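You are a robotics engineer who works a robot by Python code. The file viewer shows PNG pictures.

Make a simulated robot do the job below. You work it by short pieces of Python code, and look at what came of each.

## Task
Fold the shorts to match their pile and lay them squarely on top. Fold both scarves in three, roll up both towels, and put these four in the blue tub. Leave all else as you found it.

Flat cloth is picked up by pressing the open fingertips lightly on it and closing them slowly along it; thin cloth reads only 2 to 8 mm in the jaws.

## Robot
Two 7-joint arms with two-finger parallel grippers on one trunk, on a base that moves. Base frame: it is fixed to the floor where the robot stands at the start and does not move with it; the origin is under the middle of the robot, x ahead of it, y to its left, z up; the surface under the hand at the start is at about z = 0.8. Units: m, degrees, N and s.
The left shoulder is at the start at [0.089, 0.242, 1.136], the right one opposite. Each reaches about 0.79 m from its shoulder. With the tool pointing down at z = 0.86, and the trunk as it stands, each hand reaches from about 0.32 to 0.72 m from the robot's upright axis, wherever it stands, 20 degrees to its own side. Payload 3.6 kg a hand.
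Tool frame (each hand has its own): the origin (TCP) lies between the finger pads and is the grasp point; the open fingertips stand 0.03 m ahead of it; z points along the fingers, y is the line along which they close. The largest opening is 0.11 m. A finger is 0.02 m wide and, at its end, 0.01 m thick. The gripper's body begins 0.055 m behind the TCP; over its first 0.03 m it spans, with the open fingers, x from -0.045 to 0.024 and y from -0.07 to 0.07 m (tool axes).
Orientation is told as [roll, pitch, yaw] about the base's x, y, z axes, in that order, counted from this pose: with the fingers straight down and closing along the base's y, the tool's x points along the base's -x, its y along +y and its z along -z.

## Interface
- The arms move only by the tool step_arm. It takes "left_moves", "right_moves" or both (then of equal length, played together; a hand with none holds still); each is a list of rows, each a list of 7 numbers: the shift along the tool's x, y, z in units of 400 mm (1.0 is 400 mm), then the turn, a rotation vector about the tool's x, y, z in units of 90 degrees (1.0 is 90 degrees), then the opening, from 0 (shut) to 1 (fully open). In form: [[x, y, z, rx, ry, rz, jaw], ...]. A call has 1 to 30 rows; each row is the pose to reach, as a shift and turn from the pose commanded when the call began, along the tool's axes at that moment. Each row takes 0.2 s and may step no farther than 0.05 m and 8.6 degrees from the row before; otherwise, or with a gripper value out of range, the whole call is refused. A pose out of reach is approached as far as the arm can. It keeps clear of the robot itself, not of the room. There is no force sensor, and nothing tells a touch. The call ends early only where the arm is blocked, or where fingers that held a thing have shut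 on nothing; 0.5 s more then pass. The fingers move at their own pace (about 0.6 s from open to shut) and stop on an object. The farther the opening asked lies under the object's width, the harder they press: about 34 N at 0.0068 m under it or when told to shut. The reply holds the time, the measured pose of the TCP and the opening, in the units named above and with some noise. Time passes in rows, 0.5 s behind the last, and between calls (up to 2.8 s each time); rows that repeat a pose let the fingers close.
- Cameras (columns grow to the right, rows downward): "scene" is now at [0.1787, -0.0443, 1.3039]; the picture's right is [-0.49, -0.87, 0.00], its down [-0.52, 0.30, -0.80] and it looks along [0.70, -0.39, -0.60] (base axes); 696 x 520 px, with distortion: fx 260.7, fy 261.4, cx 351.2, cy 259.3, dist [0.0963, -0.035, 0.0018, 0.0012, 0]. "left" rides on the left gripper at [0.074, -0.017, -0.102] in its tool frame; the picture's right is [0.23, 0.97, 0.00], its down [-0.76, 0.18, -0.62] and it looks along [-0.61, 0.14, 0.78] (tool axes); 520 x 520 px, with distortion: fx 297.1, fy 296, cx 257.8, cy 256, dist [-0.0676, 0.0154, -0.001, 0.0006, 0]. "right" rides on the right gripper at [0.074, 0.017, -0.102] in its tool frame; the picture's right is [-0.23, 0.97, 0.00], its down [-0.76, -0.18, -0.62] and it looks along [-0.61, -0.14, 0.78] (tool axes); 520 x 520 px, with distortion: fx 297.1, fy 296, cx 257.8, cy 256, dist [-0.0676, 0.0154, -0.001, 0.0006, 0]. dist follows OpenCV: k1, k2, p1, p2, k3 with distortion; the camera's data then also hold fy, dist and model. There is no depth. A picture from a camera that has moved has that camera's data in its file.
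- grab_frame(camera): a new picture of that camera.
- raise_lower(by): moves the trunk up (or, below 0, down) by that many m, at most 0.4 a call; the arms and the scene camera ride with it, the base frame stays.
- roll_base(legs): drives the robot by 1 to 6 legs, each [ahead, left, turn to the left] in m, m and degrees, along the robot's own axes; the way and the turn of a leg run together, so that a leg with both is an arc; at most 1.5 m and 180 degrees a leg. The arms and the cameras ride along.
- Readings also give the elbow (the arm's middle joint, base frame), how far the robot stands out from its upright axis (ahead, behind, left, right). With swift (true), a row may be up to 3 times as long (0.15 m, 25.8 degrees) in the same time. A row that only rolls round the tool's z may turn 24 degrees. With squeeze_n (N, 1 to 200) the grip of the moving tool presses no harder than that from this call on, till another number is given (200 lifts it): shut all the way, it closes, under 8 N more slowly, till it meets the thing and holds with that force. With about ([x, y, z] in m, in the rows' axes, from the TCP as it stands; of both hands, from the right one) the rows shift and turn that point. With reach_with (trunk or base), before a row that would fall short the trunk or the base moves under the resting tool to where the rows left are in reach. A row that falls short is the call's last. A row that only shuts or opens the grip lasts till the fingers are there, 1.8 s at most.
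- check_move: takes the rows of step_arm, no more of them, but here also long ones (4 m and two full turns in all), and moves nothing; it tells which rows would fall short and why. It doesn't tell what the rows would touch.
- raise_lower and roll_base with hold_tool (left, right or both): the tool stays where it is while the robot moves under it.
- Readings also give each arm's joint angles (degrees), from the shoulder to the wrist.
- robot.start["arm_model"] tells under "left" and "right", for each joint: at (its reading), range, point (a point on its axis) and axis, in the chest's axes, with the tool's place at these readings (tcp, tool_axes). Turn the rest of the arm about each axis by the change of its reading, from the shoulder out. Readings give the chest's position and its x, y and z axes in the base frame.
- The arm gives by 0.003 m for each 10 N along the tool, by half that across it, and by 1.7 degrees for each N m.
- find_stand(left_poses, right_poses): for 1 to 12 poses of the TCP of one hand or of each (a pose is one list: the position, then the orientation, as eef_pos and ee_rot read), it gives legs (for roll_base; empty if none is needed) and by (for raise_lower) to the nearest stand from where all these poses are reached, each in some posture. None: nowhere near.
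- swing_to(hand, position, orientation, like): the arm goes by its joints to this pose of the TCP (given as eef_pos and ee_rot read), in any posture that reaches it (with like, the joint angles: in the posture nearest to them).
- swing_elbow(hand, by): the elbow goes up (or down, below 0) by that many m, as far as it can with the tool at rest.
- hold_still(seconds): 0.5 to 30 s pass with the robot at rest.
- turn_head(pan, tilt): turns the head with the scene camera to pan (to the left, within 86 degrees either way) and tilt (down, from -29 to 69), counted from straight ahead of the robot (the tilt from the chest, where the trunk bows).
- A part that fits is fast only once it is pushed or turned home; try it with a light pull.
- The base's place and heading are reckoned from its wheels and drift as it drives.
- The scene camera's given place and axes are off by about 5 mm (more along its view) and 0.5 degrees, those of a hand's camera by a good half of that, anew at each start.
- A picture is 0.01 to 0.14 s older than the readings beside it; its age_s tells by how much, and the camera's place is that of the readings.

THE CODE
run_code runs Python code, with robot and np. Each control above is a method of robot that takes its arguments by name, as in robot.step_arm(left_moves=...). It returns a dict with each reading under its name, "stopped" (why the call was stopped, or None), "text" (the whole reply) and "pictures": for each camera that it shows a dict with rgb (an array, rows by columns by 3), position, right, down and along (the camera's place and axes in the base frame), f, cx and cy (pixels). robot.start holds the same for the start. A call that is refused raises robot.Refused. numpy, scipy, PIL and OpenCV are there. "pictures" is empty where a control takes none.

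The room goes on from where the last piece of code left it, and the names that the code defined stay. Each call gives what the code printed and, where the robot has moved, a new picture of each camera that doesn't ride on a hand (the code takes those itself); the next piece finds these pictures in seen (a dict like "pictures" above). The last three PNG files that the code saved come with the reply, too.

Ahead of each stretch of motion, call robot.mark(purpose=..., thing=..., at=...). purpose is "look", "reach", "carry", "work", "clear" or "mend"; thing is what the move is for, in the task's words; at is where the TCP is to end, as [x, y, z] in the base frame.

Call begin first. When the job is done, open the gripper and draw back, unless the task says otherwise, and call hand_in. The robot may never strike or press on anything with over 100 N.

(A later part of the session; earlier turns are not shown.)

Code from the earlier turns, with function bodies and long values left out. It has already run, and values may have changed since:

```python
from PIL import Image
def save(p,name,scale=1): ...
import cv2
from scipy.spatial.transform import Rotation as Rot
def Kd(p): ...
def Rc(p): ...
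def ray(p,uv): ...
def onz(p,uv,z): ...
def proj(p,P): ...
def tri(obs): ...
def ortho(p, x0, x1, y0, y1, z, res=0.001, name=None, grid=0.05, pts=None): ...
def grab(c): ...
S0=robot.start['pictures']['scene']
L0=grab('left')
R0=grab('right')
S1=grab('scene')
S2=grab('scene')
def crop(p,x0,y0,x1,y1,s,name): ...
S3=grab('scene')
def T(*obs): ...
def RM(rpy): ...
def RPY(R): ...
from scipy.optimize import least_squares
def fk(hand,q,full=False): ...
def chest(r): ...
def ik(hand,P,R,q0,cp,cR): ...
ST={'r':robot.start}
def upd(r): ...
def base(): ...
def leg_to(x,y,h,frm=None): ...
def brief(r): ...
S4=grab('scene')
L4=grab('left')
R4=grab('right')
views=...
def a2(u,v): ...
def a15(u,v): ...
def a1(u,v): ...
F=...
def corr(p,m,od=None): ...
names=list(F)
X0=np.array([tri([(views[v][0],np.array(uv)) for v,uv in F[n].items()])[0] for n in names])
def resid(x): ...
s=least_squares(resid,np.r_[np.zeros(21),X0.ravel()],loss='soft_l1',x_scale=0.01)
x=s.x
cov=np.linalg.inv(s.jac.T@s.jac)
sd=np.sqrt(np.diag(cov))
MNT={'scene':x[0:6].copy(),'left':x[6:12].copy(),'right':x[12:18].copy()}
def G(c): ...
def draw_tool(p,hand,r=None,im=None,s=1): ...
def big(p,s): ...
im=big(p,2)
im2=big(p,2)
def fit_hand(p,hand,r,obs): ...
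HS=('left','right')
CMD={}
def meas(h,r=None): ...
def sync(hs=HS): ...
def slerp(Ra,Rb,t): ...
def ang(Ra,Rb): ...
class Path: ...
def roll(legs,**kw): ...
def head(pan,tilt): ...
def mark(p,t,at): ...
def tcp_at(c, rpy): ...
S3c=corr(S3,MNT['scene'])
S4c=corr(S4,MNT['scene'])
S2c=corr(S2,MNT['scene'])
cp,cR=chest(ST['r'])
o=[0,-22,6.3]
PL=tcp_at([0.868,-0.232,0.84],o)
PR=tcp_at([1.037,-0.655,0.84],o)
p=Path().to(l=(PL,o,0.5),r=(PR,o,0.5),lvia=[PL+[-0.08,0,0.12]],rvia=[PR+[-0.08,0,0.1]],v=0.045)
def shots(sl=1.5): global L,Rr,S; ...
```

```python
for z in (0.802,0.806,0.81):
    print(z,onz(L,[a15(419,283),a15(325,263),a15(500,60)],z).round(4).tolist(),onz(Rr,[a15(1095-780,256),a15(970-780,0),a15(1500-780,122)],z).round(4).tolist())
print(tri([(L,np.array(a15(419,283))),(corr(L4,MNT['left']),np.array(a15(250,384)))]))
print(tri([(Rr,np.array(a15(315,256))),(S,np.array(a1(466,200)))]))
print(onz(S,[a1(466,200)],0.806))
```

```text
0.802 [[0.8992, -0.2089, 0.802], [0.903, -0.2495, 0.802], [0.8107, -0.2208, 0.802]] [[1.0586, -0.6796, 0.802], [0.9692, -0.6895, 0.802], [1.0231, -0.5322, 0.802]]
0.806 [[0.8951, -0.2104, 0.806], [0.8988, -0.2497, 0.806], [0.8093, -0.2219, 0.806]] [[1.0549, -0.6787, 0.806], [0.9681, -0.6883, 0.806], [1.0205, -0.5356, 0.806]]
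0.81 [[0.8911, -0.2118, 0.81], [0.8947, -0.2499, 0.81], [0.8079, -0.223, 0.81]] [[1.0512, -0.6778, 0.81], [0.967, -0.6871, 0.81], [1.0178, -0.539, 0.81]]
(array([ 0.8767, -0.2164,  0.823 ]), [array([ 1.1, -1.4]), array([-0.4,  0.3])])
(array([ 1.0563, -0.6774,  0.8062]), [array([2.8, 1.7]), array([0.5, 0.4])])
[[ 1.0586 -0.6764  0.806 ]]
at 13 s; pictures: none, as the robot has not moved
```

```python
PL=tcp_at([0.875,-0.2365,0.802],o); PR=tcp_at([1.030,-0.6575,0.802],o)
mark('reach','the far corners of the shorts',PR)
Path().to(l=(PL+[0,0,0.01],),r=(PR+[0,0,0.01],),n=2).to(l=(PL,),r=(PR,),n=2).run()
shots()
```

```text
left [0.873, -0.2368, 0.838] [-0.2, -22.3, 6.5] w 0.0548 err mm [-0.  -0.1  4.4] q [ 89.  -5. -94.  40.  92. -71.  56.]
right [1.0275, -0.6575, 0.8339] [0.0, -22.0, 6.2] w 0.055 err mm [-0.5  0.2  0.3] q [  93.   44. -104.   49.  106.  -60.   39.]
at 15 s; pictures: scene, h.png
```

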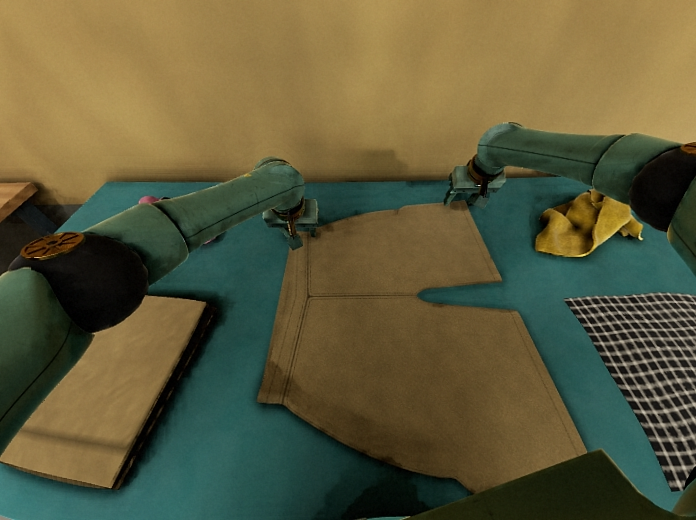

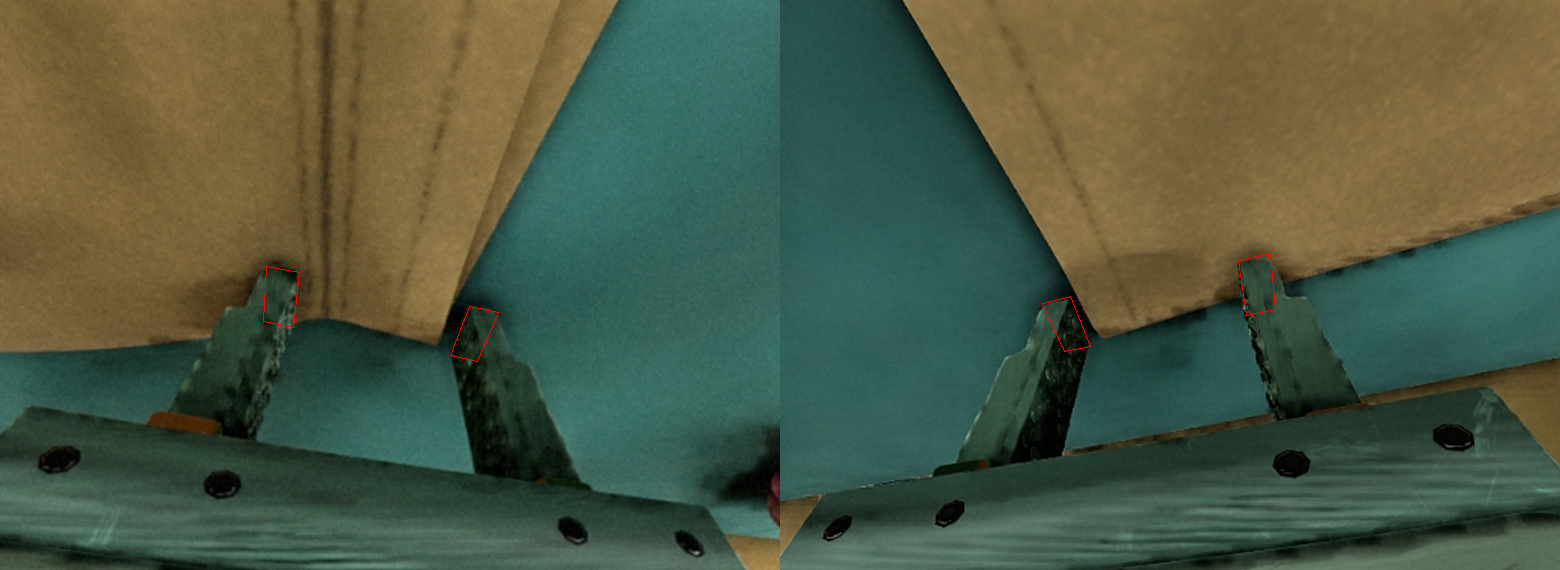

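```python
PL=PL+[0,0,0.003]; PR=PR+[0,0,-0.003]
Path().to(l=(PL,),r=(PR,),n=1).run()
```

```text
left [0.8729, -0.2369, 0.8383] [-0.1, -22.3, 6.5] w 0.0549 err mm [-0.1 -0.2  1.7] q [ 90.  -5. -94.  40.  92. -71.  56.]
right [1.0276, -0.6579, 0.831] [0.0, -22.1, 6.2] w 0.055 err mm [-0.4 -0.2  0.4] q [  93.   44. -104.   49.  106.  -60.   38.]
at 15 s; pictures: scene
```

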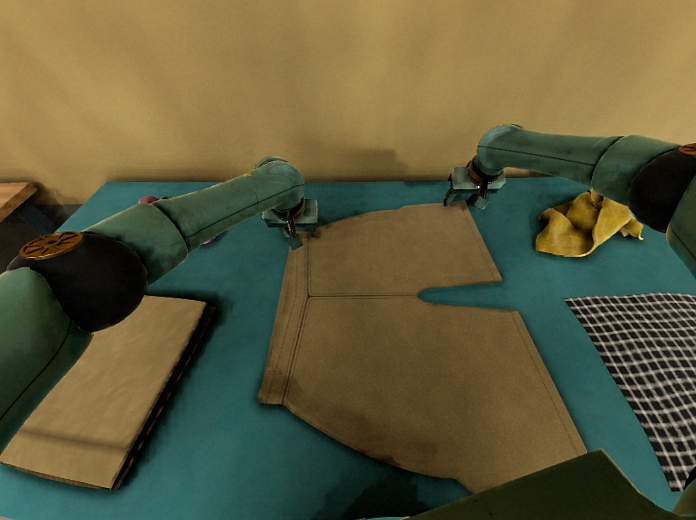

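```python
PR=PR+[0,0,-0.003]
Path().to(r=(PR,),n=1).run()
```

```text
right [1.0276, -0.658, 0.8299] [0.2, -22.1, 6.1] w 0.055 err mm [-0.4 -0.3  2.3] q [  92.   44. -103.   48.  106.  -59.   38.]
at 16 s; pictures: scene
```

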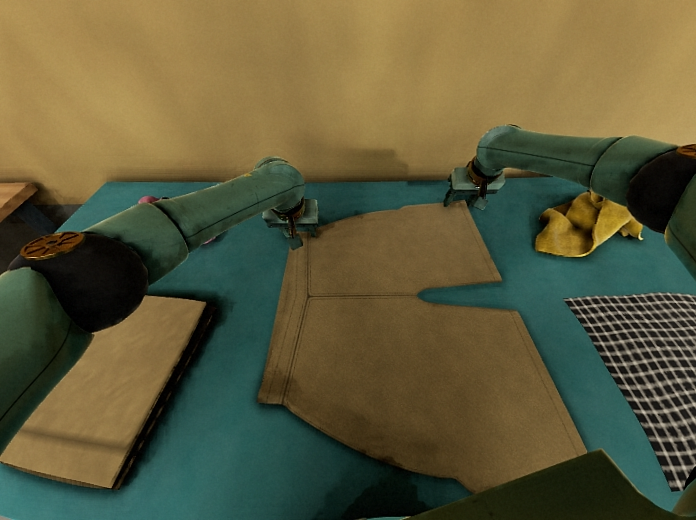

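```python
mark('reach','the far corners of the shorts',PR)
Path().to(l=(None,None,0),r=(None,None,0),n=7).run()
shots()
```

```text
left [0.8728, -0.2404, 0.8384] [-0.6, -22.4, 6.3] w 0.0047 err mm [-0.2 -3.7  1.8] q [ 89.  -5. -94.  40.  91. -71.  56.]
right [1.0274, -0.6544, 0.8305] [0.6, -22.2, 6.4] w 0.0086 err mm [-0.6  3.3  2.9] q [  92.   44. -103.   49.  106.  -59.   38.]
at 24 s; pictures: scene, h.png
```

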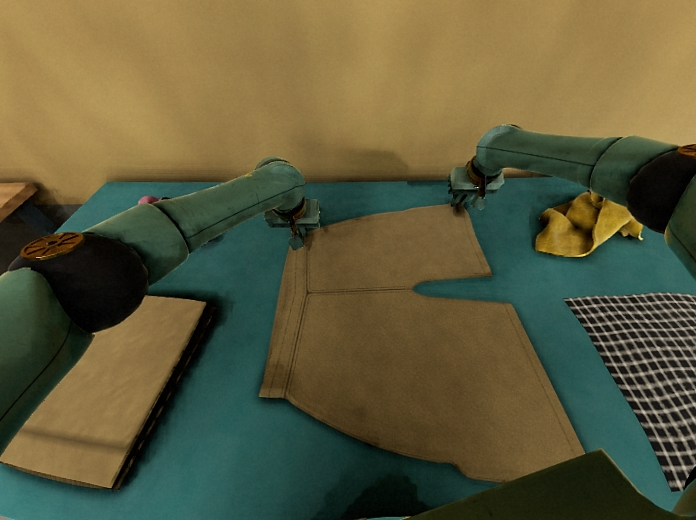

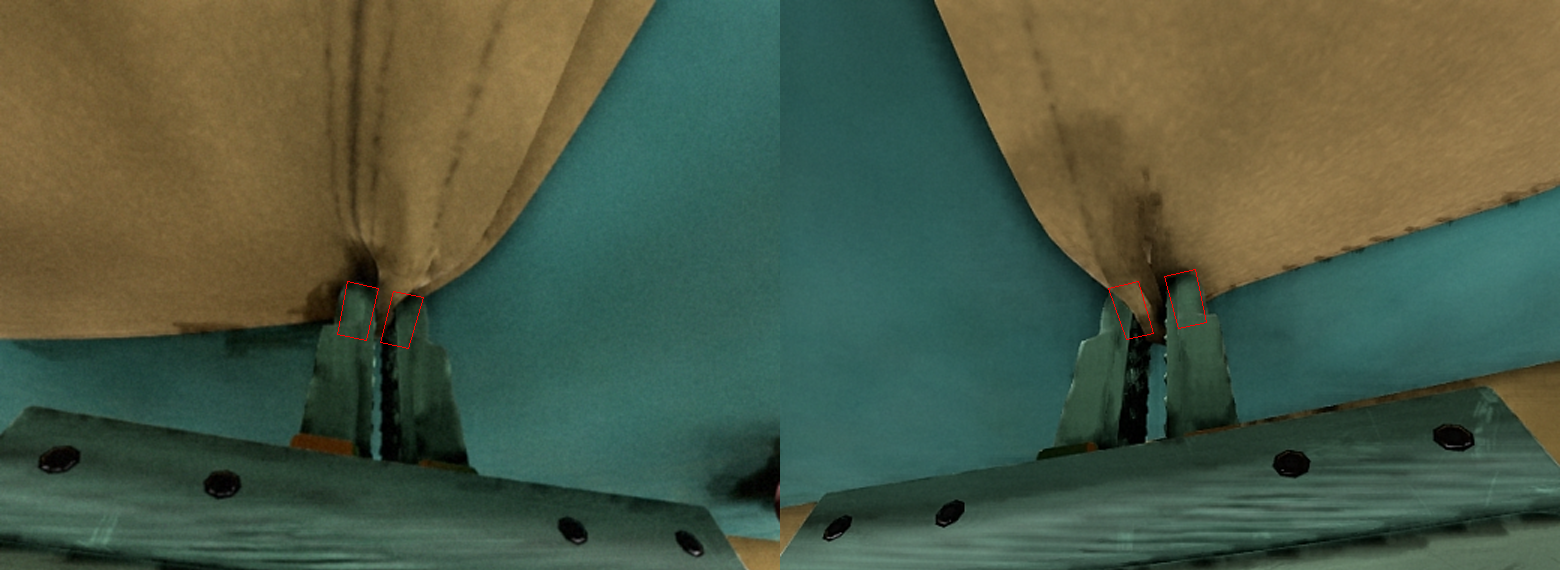

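```python
ortho(S,0.35,1.15,-0.9,-0.1,0.806,res=0.0008,name='o0.png');
```

```text
at 24 s; pictures: o0.png
```

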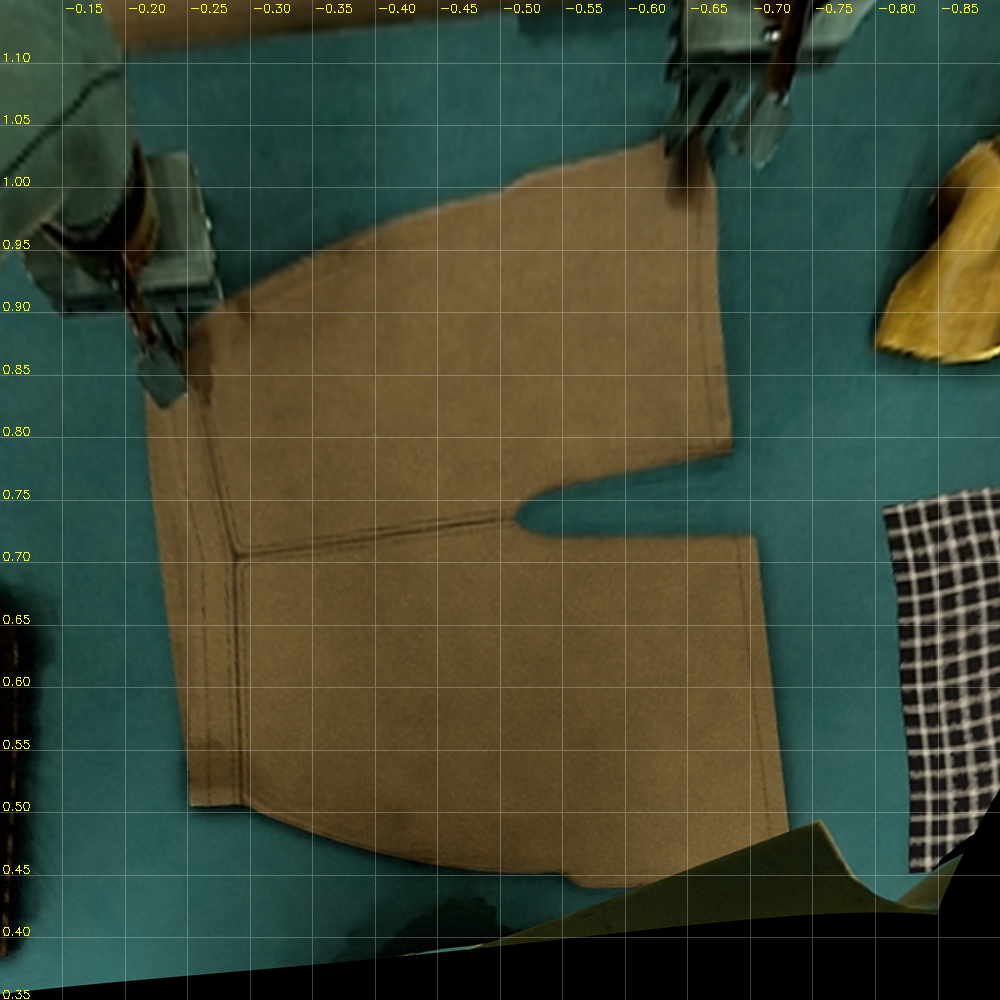

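```python
o2=[0,-22,8]
PL=tcp_at([0.775,-0.258,0.935],o2); PR=tcp_at([0.84,-0.665,1.03],o2)
p=Path().to(l=(PL,o2),r=(PR,o2),lvia=[tcp_at([0.865,-0.25,0.90],o2)],rvia=[tcp_at([1.0,-0.648,0.96],o2)],v=0.03)
mark('work','the shorts: fold leg on leg',PR)
p.run(); shots()
```

```text
left [0.7723, -0.2593, 0.9675] [-0.1, -22.0, 8.0] w 0.0046 err mm [-0.8 -1.   0.9] q [107.  13. -96.  87. 102. -90.  92.]
right [0.8377, -0.665, 1.0625] [0.2, -22.1, 8.0] w 0.0036 err mm [-0.4  0.3  0.9] q [ 132.   76. -106.  113.  118. -103.   81.]
at 27 s; pictures: scene, h.png
```

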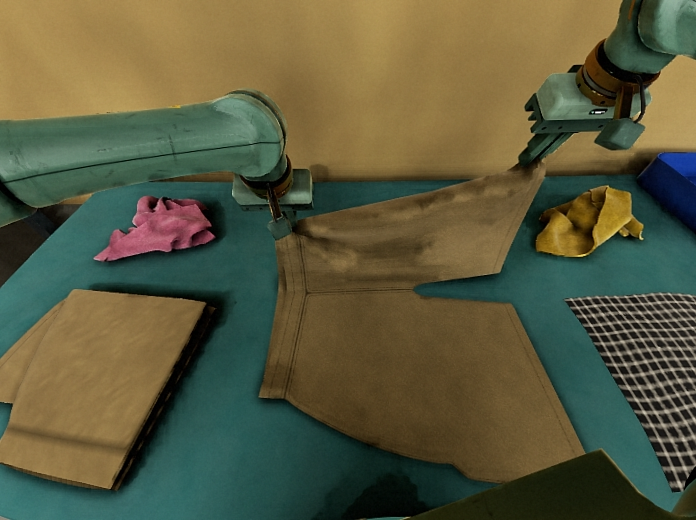

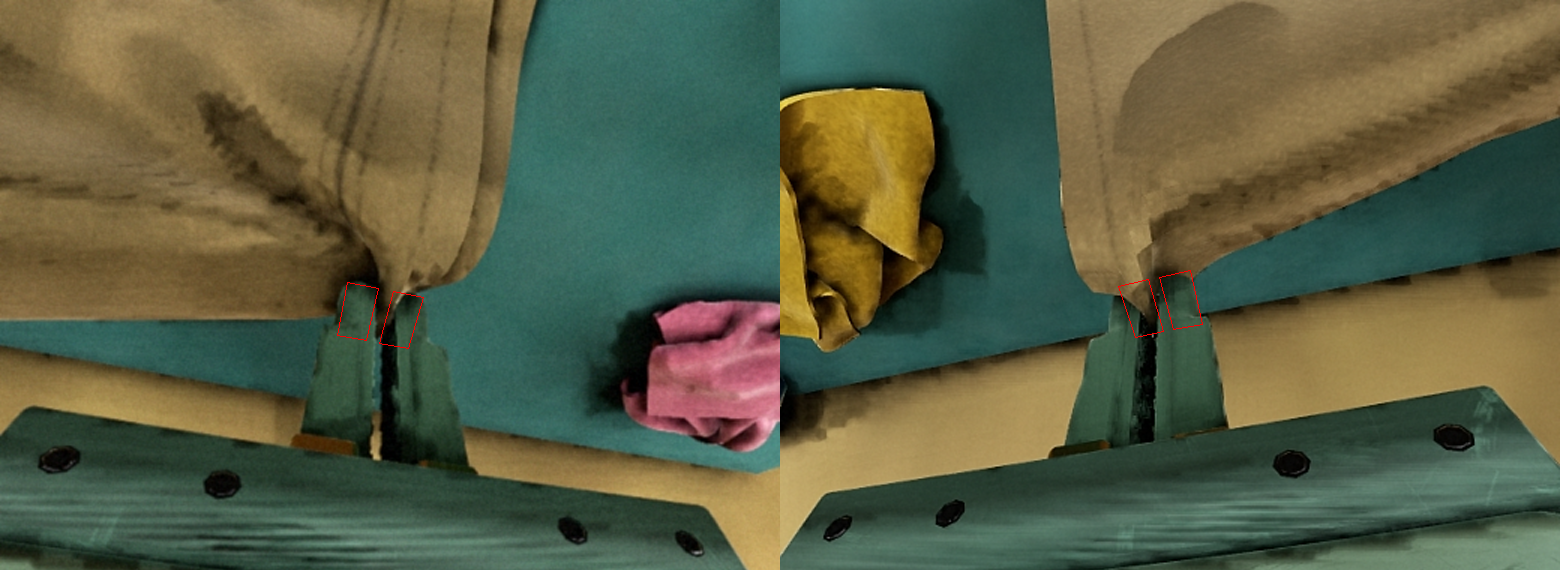

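```python
def chest_at(x,y,h,dz=0):
    cp,cR=chest(ST['r']); b=base(); Rz=Rot.from_euler('z',h-b[2],degrees=True).as_matrix()
    return Rz@(cp-np.r_[b[:2],0])+np.array([x,y,dz]),Rz@cR
def qnow(h): return np.array(ST['r'][h+'_joint angles'],float)
c1,c2=chest_at(0.095,-0.348,8)
o3=[0,-35,8]
for h,c in [('left',[0.525,-0.281,0.82]),('right',[0.474,-0.70,0.82])]:
    q,e=ik(h,tcp_at(c,o3),RM(o3),qnow(h),c1,c2); print(h,np.round(q),e)
mark('work','the shorts: fold leg on leg',[0.64,-0.678,1.06])
roll([leg_to(0.095,-0.348,8)]); brief(ST['r'])
shots()
```

```text
left [  94.   10. -110.  119.   76. -109.  151.] 1.3241586259820765e-05
right [ 131.  131. -142.  143.   61.  -67.   44.] 0.006794843210958739
base [0.0876, -0.3452, 8.1] None
t 28.9 stopped None base [0.0876, -0.3452, 8.1] chest [0.161, -0.3385, 1.1392]
  left [0.6616, -0.2725, 0.9666] [-0.1, -21.9, -4.6] w 0.0046 q [106.7, 12.7, -95.8, 87.3, 102.4, -90.2, 91.7]
  right [0.6363, -0.6834, 1.0617] [0.2, -22.1, -4.5] w 0.0036 q [132.4, 76.1, -106.2, 112.9, 118.0, -103.1, 80.5]
at 29 s; pictures: scene, h.png
```

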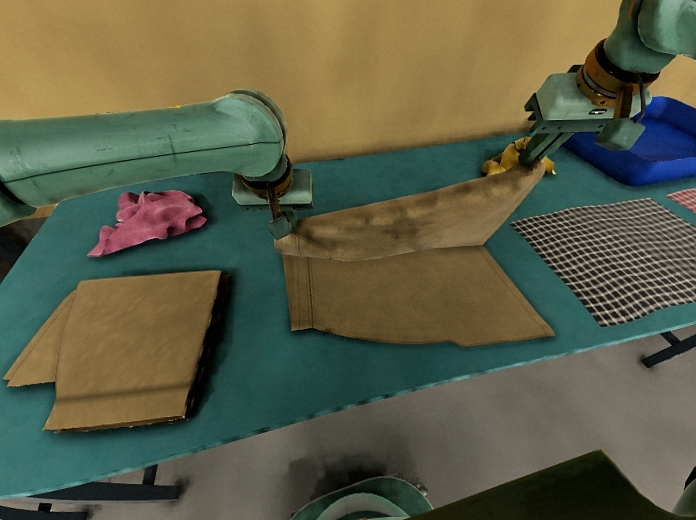

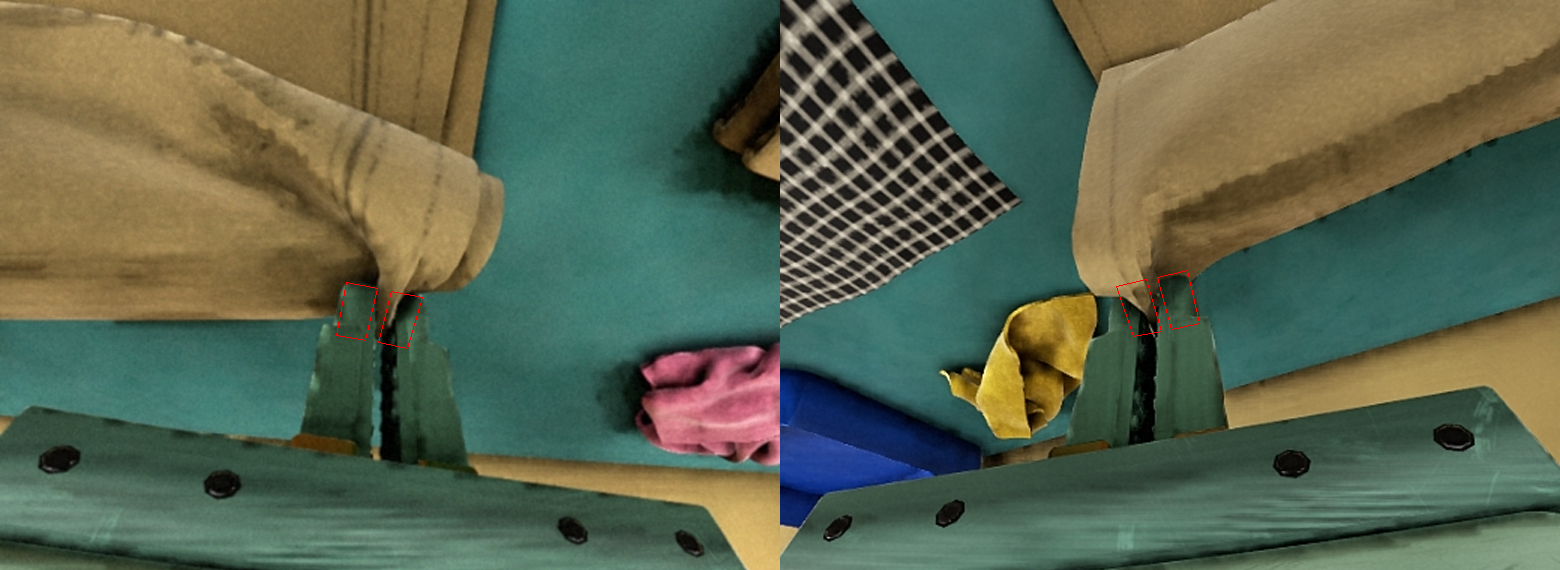

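```python
ortho(S,0.35,1.15,-0.9,-0.1,0.806,res=0.0008,name='o0.png');
for dz in (0,0.1,0.15):
  for t in (35,50):
    c1,c2=chest_at(*base(),dz); o3=[0,-t,8]
    for h,c in [('left',[0.53,-0.281,0.835]),('right',[0.48,-0.70,0.835])]:
        q,e=ik(h,tcp_at(c,o3),RM(o3),qnow(h),c1,c2); print(dz,t,h,np.round(q),round(e,4))
o3=[0,-50,8]
Path().to(l=(tcp_at([0.53,-0.281,0.835],o3),o3),r=(tcp_at([0.48,-0.70,0.835],o3),o3)).check()
```

```text
0 35 left [  97.   11. -110.  120.   79. -108.  151.] 0.0
0 35 right [ 133.  129. -140.  143.   66.  -70.   45.] 0.0099
0 50 left [  87.    9. -111.  123.   69. -130.  164.] 0.0
0 50 right [ 133.  146. -143.  143.   53.  -50.   24.] 0.0092
0.1 35 left [  79.   12. -111.  109.   60. -104.  144.] 0.0
0.1 35 right [ 103.   98. -146.  132.   12.  -44.   93.] 0.0
0.1 50 left [  71.   11. -113.  109.   45. -118.  153.] 0.0
0.1 50 right [  88.   93. -146.  129.  -30.  -53.  135.] 0.0
0.15 35 left [  73.   11. -113.  101.   51.  -98.  141.] 0.0
0.15 35 right [  83.   85. -138.  124.   -6.  -45.  119.] 0.0
0.15 50 left [  68.    9. -117.  101.   37. -110.  152.] 0.0
0.15 50 right [  78.   79. -146.  120.  -32.  -64.  152.] 0.0
rows 7 right hand would fall short: row 5, 6, 7 (row 5: joint 4 at its end (1 is at the shoulder); short by 0.029 m and 3.0 degrees; the last pose is in reach with the trunk moved by 0.05 m; with reach_with the robot looks for a place from which the rows are in reach)
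at 31 s; pictures: scene, o0.png
```

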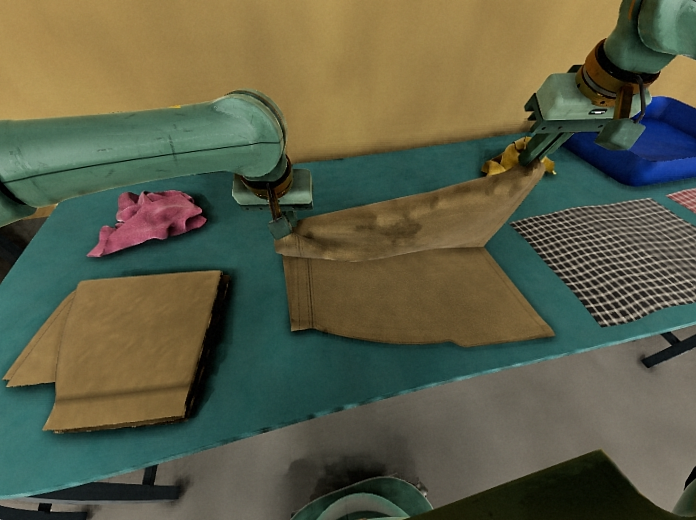

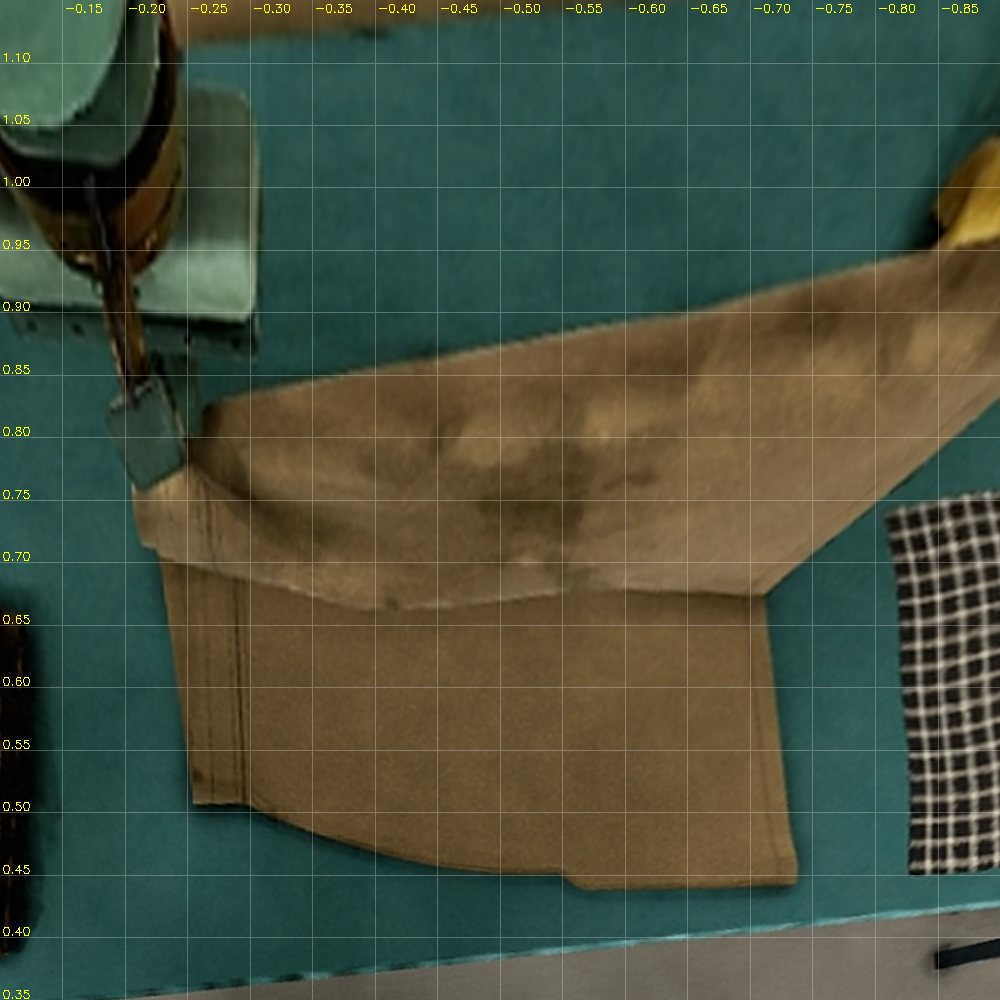

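```python
print(tri([(Rr,np.array(a15(1103-780,70))),(S,np.array(a1(485,246)))]))
o3=[0,-72,8]
PL=tcp_at([0.645,-0.27,0.925],o3); PR=tcp_at([0.635,-0.68,1.01],o3)
p=Path().to(l=(PL,o3),r=(PR,o3),w=7)
p.check()
```

```text
(array([ 0.6663, -0.7098,  0.8119]), [array([-0.2, -0.2]), array([-0.1, -0.1])])
rows 8 every row is in reach
at 31 s; pictures: scene
```

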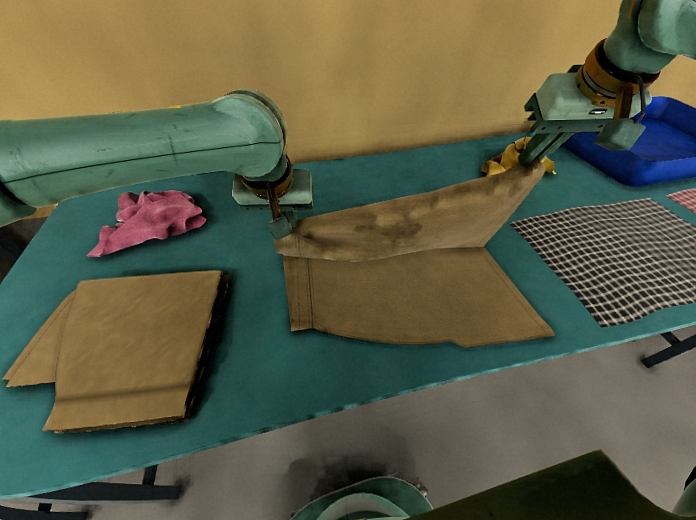

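```python
PL=tcp_at([0.645,-0.27,0.92],o3); PR=tcp_at([0.635,-0.68,1.0],o3)
mark('work','the shorts: fold leg on leg',PR)
Path().to(l=(PL,o3),r=(PR,o3),w=7).run(); shots()
```

```text
left [0.6187, -0.2729, 0.9391] [-0.7, -71.9, 8.4] w 0.0045 err mm [-1.1  0.6  0.3] q [  95.   11. -111.  113.   50. -122.  154.]
right [0.6092, -0.6826, 1.0192] [0.3, -72.1, 7.6] w 0.0036 err mm [-0.6  0.9  0.4] q [ 125.  106. -124.  140.   26.  -45.   82.]
at 33 s; pictures: scene, h.png
```

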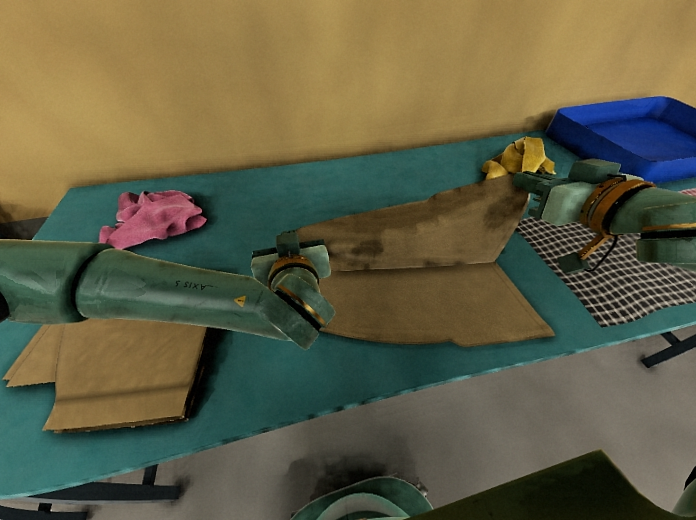

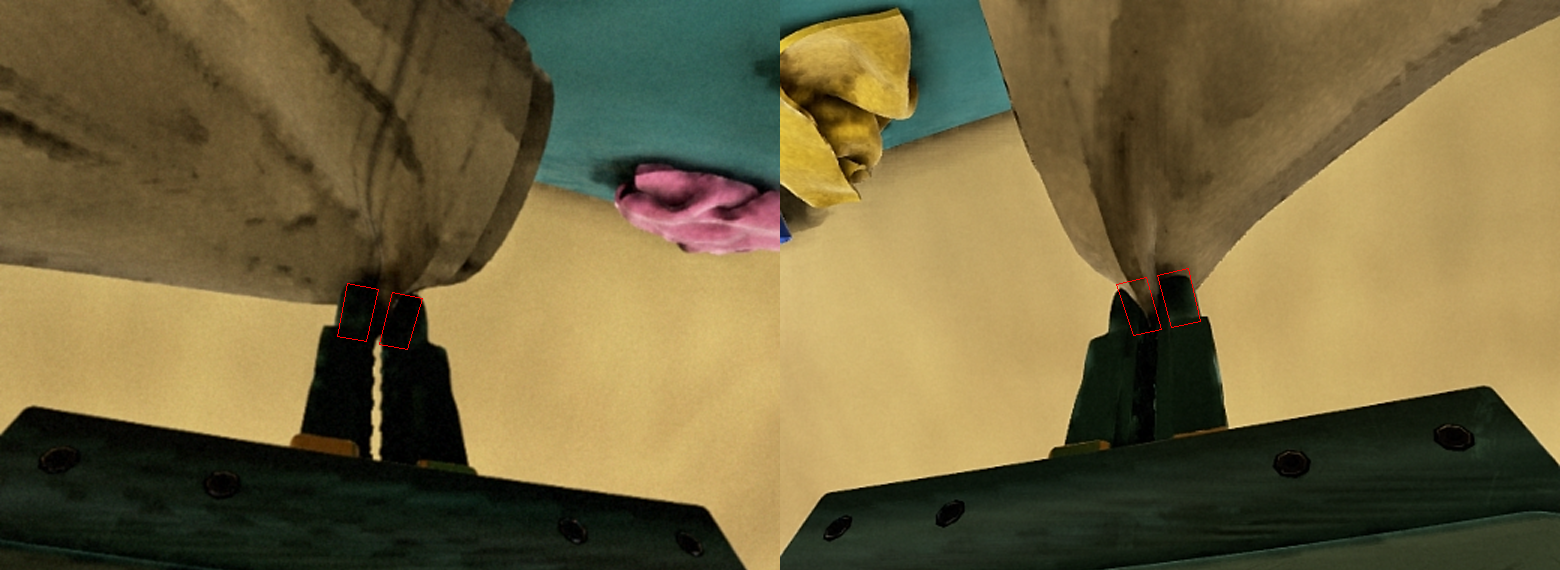

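```python
oL=[0,-62,8]; oR=[0,-72,8]
PL=tcp_at([0.555,-0.278,0.85],oL); PR=tcp_at([0.495,-0.70,0.86],oR)
mark('work','the shorts: fold leg on leg',PR)
roll([[-0.11,-0.03,0]],hold_tool='both'); brief(ST['r'])
p=Path().to(l=(PL,oL),r=(PR,oR),lvia=[tcp_at([0.585,-0.275,0.905],oL)],rvia=[tcp_at([0.55,-0.69,0.95],oR)],v=0.025)
p.check()
```

```text
base [-0.011, -0.3907, 8.0] None
t 36.1 stopped None base [-0.011, -0.3907, 8.0] chest [0.0575, -0.3818, 1.1384]
  left [0.6212, -0.2729, 0.9391] [0.5, -71.8, 7.7] w 0.0045 q [101.8, 12.3, -116.1, 94.6, 38.9, -90.6, 139.8]
  right [0.6117, -0.6816, 1.019] [-0.7, -72.2, 8.4] w 0.0036 q [124.7, 78.3, -127.6, 122.9, 19.2, -48.9, 105.0]
rows 9 every row is in reach
at 36 s; pictures: scene
```

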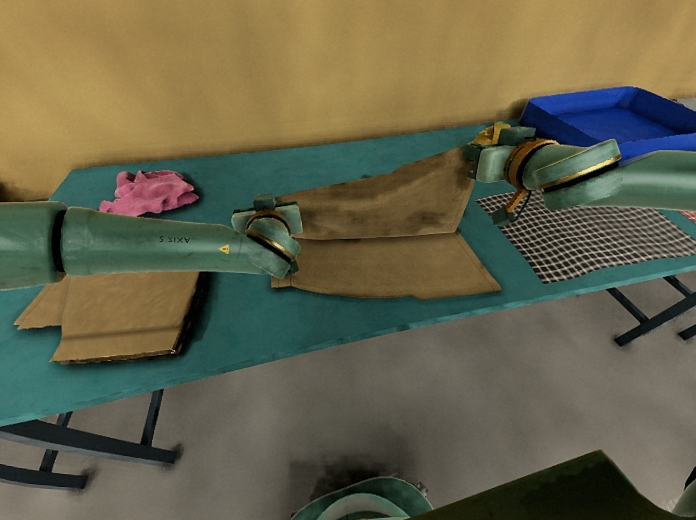

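```python
p.run(); shots(); ortho(S,0.35,1.15,-0.9,-0.1,0.815,res=0.0008,name='o0.png');
```

```text
left [0.5341, -0.2806, 0.8726] [0.2, -62.3, 7.6] w 0.0046 err mm [ 0.7  0.4 -0.3] q [  95.   15. -116.  108.   45. -103.  147.]
right [0.47, -0.7039, 0.8786] [-0.1, -72.3, 8.0] w 0.0036 err mm [ 0.2 -0.4 -0.2] q [ 102.   90. -141.  134.  -26.  -62.  136.]
at 40 s; pictures: scene, h.png, o0.png
```

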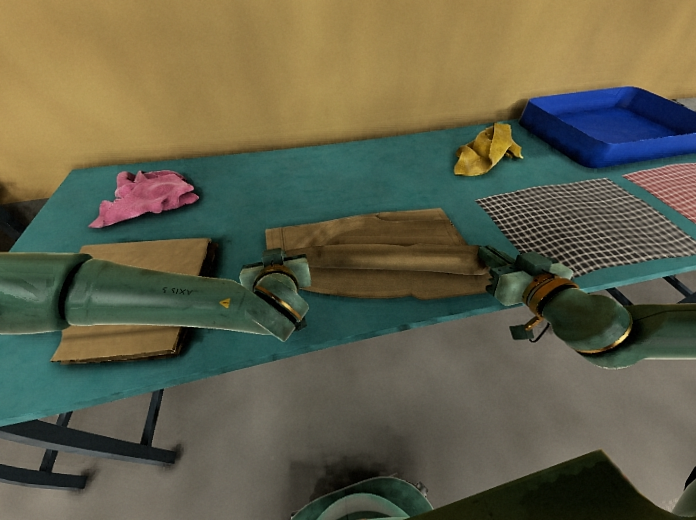

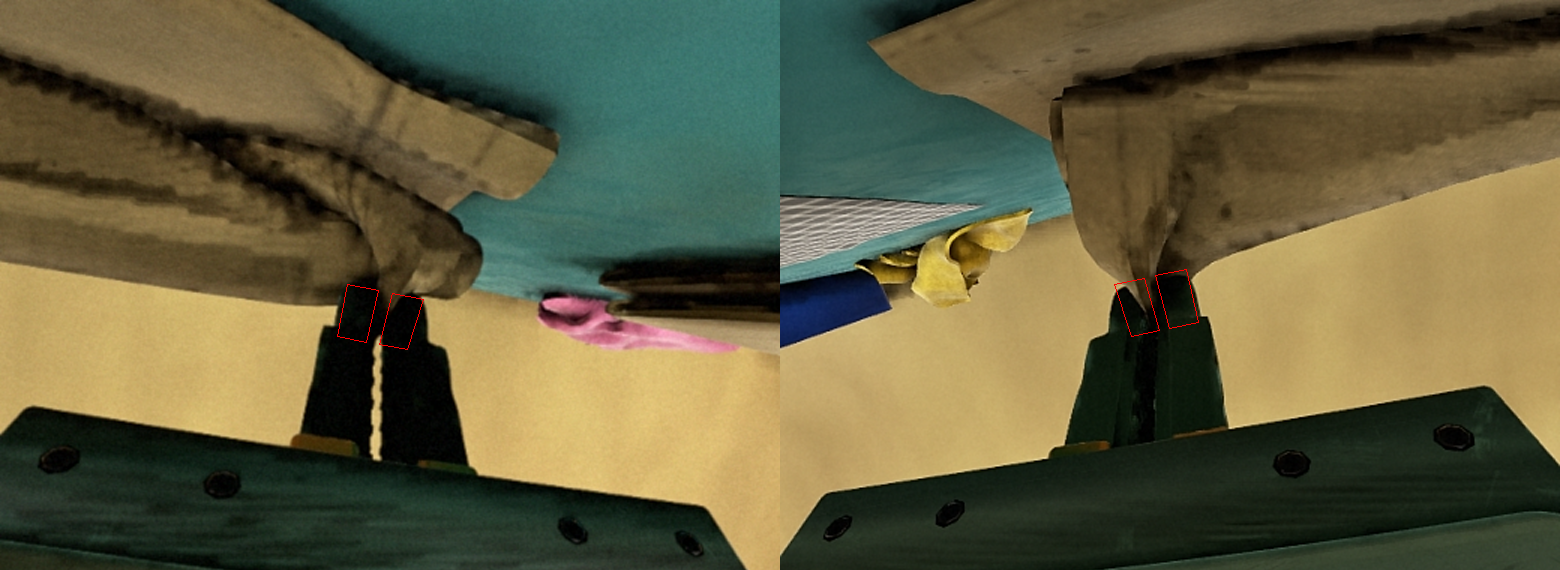

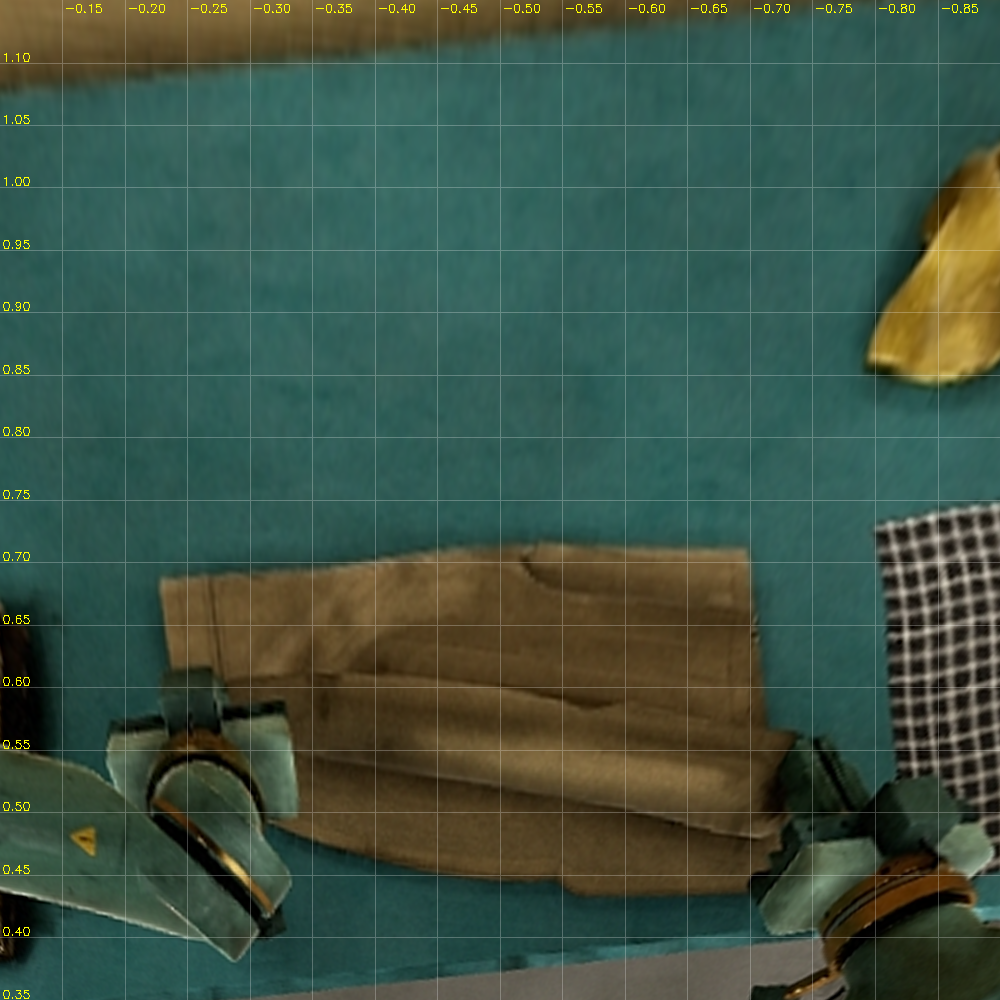

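```python
oL=[0,-62,8]; oR=[0,-72,8]
PL=tcp_at([0.515,-0.281,0.836],oL); PR=tcp_at([0.435,-0.708,0.836],oR)
p=Path().to(l=(PL,oL),r=(PR,oR),v=0.02)
p.check()
mark('work','the shorts: fold leg on leg',PR)
p.run(); shots()
```

```text
rows 4 every row is in reach
left [0.4934, -0.284, 0.8586] [-0.3, -62.1, 8.2] w 0.0047 err mm [-0.   0.  -0.3] q [  88.   17. -114.  113.   44. -113.  150.]
right [0.4102, -0.71, 0.8541] [0.4, -72.3, 7.7] w 0.0037 err mm [ 0.4  1.5 -0.7] q [  86.   93. -139.  136.  -38.  -69.  145.]
at 41 s; pictures: scene, h.png
```

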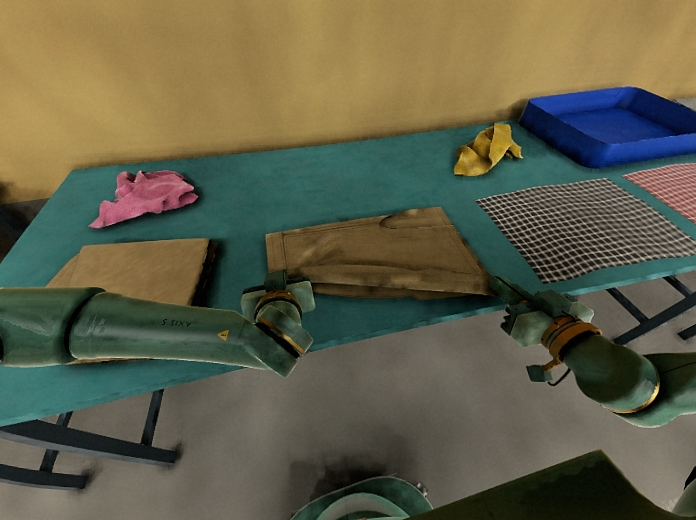

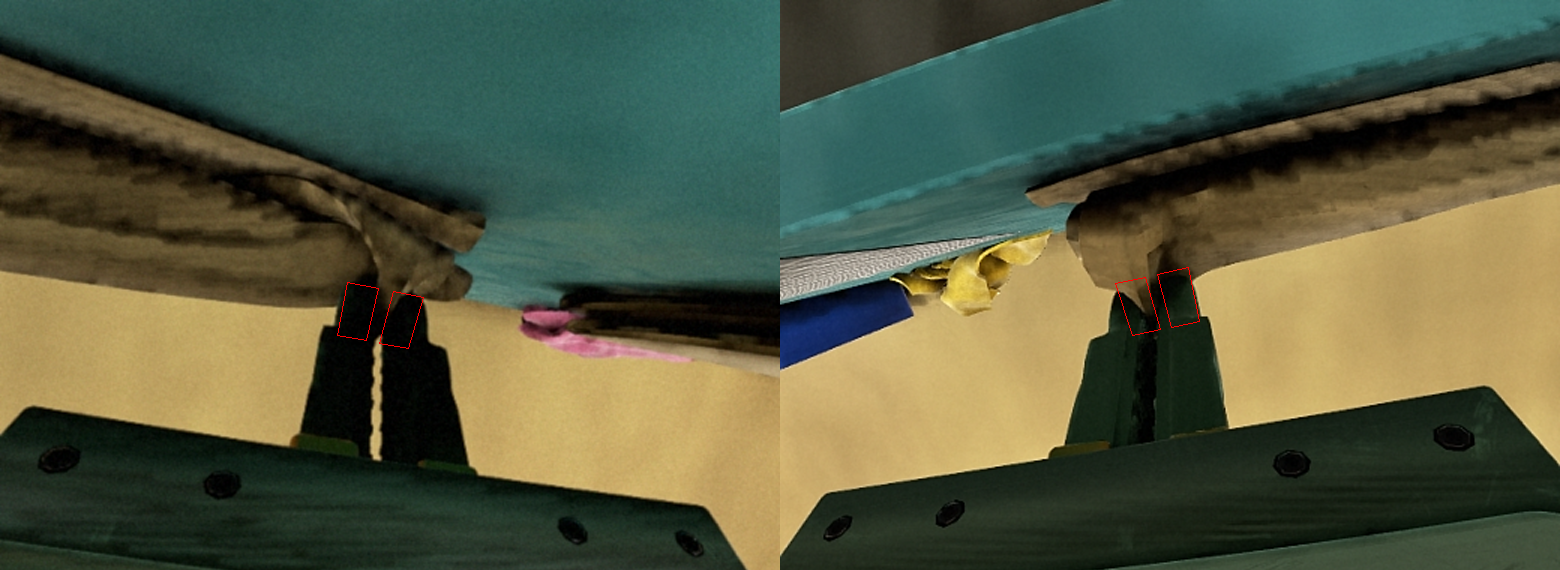

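```python
p=Path().to(l=(PL+[-0.004,0,0],None,0.4),r=(PR+[-0.004,0,0],None,0.4),n=2)
p.to(l=(PL+[-0.04,0,0.012],),r=(PR+[-0.035,-0.01,0.005],),n=2)
p.to(l=(PL+[-0.03,0.06,0.17],[0,-30,8]),r=(PR+[0.02,0.02,0.17],[0,-35,8]),lvia=[PL+[-0.05,0,0.08]],rvia=[PR+[-0.04,-0.02,0.08]])
p.check()
mark('clear','the shorts',p.last('right')[0])
p.run(); shots(); ortho(S,0.35,1.15,-0.9,-0.1,0.815,res=0.0008,name='o0.png');
```

```text
rows 9 right hand would fall short: row 5, 6, 7, 8, 9 (row 5: joint 4 at its end (1 is at the shoulder); short by 0.016 m and 3.0 degrees; the last pose is in reach with the trunk moved by 0.05 m; with reach_with the robot looks for a place from which the rows are in reach)
!! clock: 42.6
left_eef_pos: [0.4508, -0.2789, 0.9053]
left_ee_rot: [0.0, -55.6, 8.1]
left_width: 0.0437
left_joint angles: [80.8, 22.1, -97.2, 126.6, 58.0, -129.2, 146.0]
left_elbow: [0.3079, -0.012, 1.0272]
right_eef_pos: [0.3764, -0.7232, 0.879]
right_ee_rot: [-0.1, -67.9, 8.1]
right_width: 0.0437
right_joint angles: [67.2, 103.9, -119.9, 143.8, -39.6, -60.7, 139.3]
right_elbow: [0.1019, -0.931, 1.151]
right hand out of reach, approached as far as the arm can: row 5 (row 5: joint 4 at its end (1 is at the shoulder); short by 0.016 m and 3.0 degrees)
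left joints allow a turn about the tool's z of: [360.0, -110.0]
right joints allow a turn about the tool's z of: [50.0, -320.0]
trunk travel left (down, up): [-0.252, 0.511]
robot x, y, heading: [-0.0109, -0.3907, 8.0]
stands out: [0.5, 0.31, 0.39, 0.62]
chest position: [0.0579, -0.3821, 1.1385]
chest axes: [[0.9717, 0.1337, -0.1949], [-0.1362, 0.9907, 0.0004], [0.1931, 0.0262, 0.9808]]
head pan, tilt: [-15.0, 49.9]
at 43 s; pictures: scene, h.png, o0.png
```

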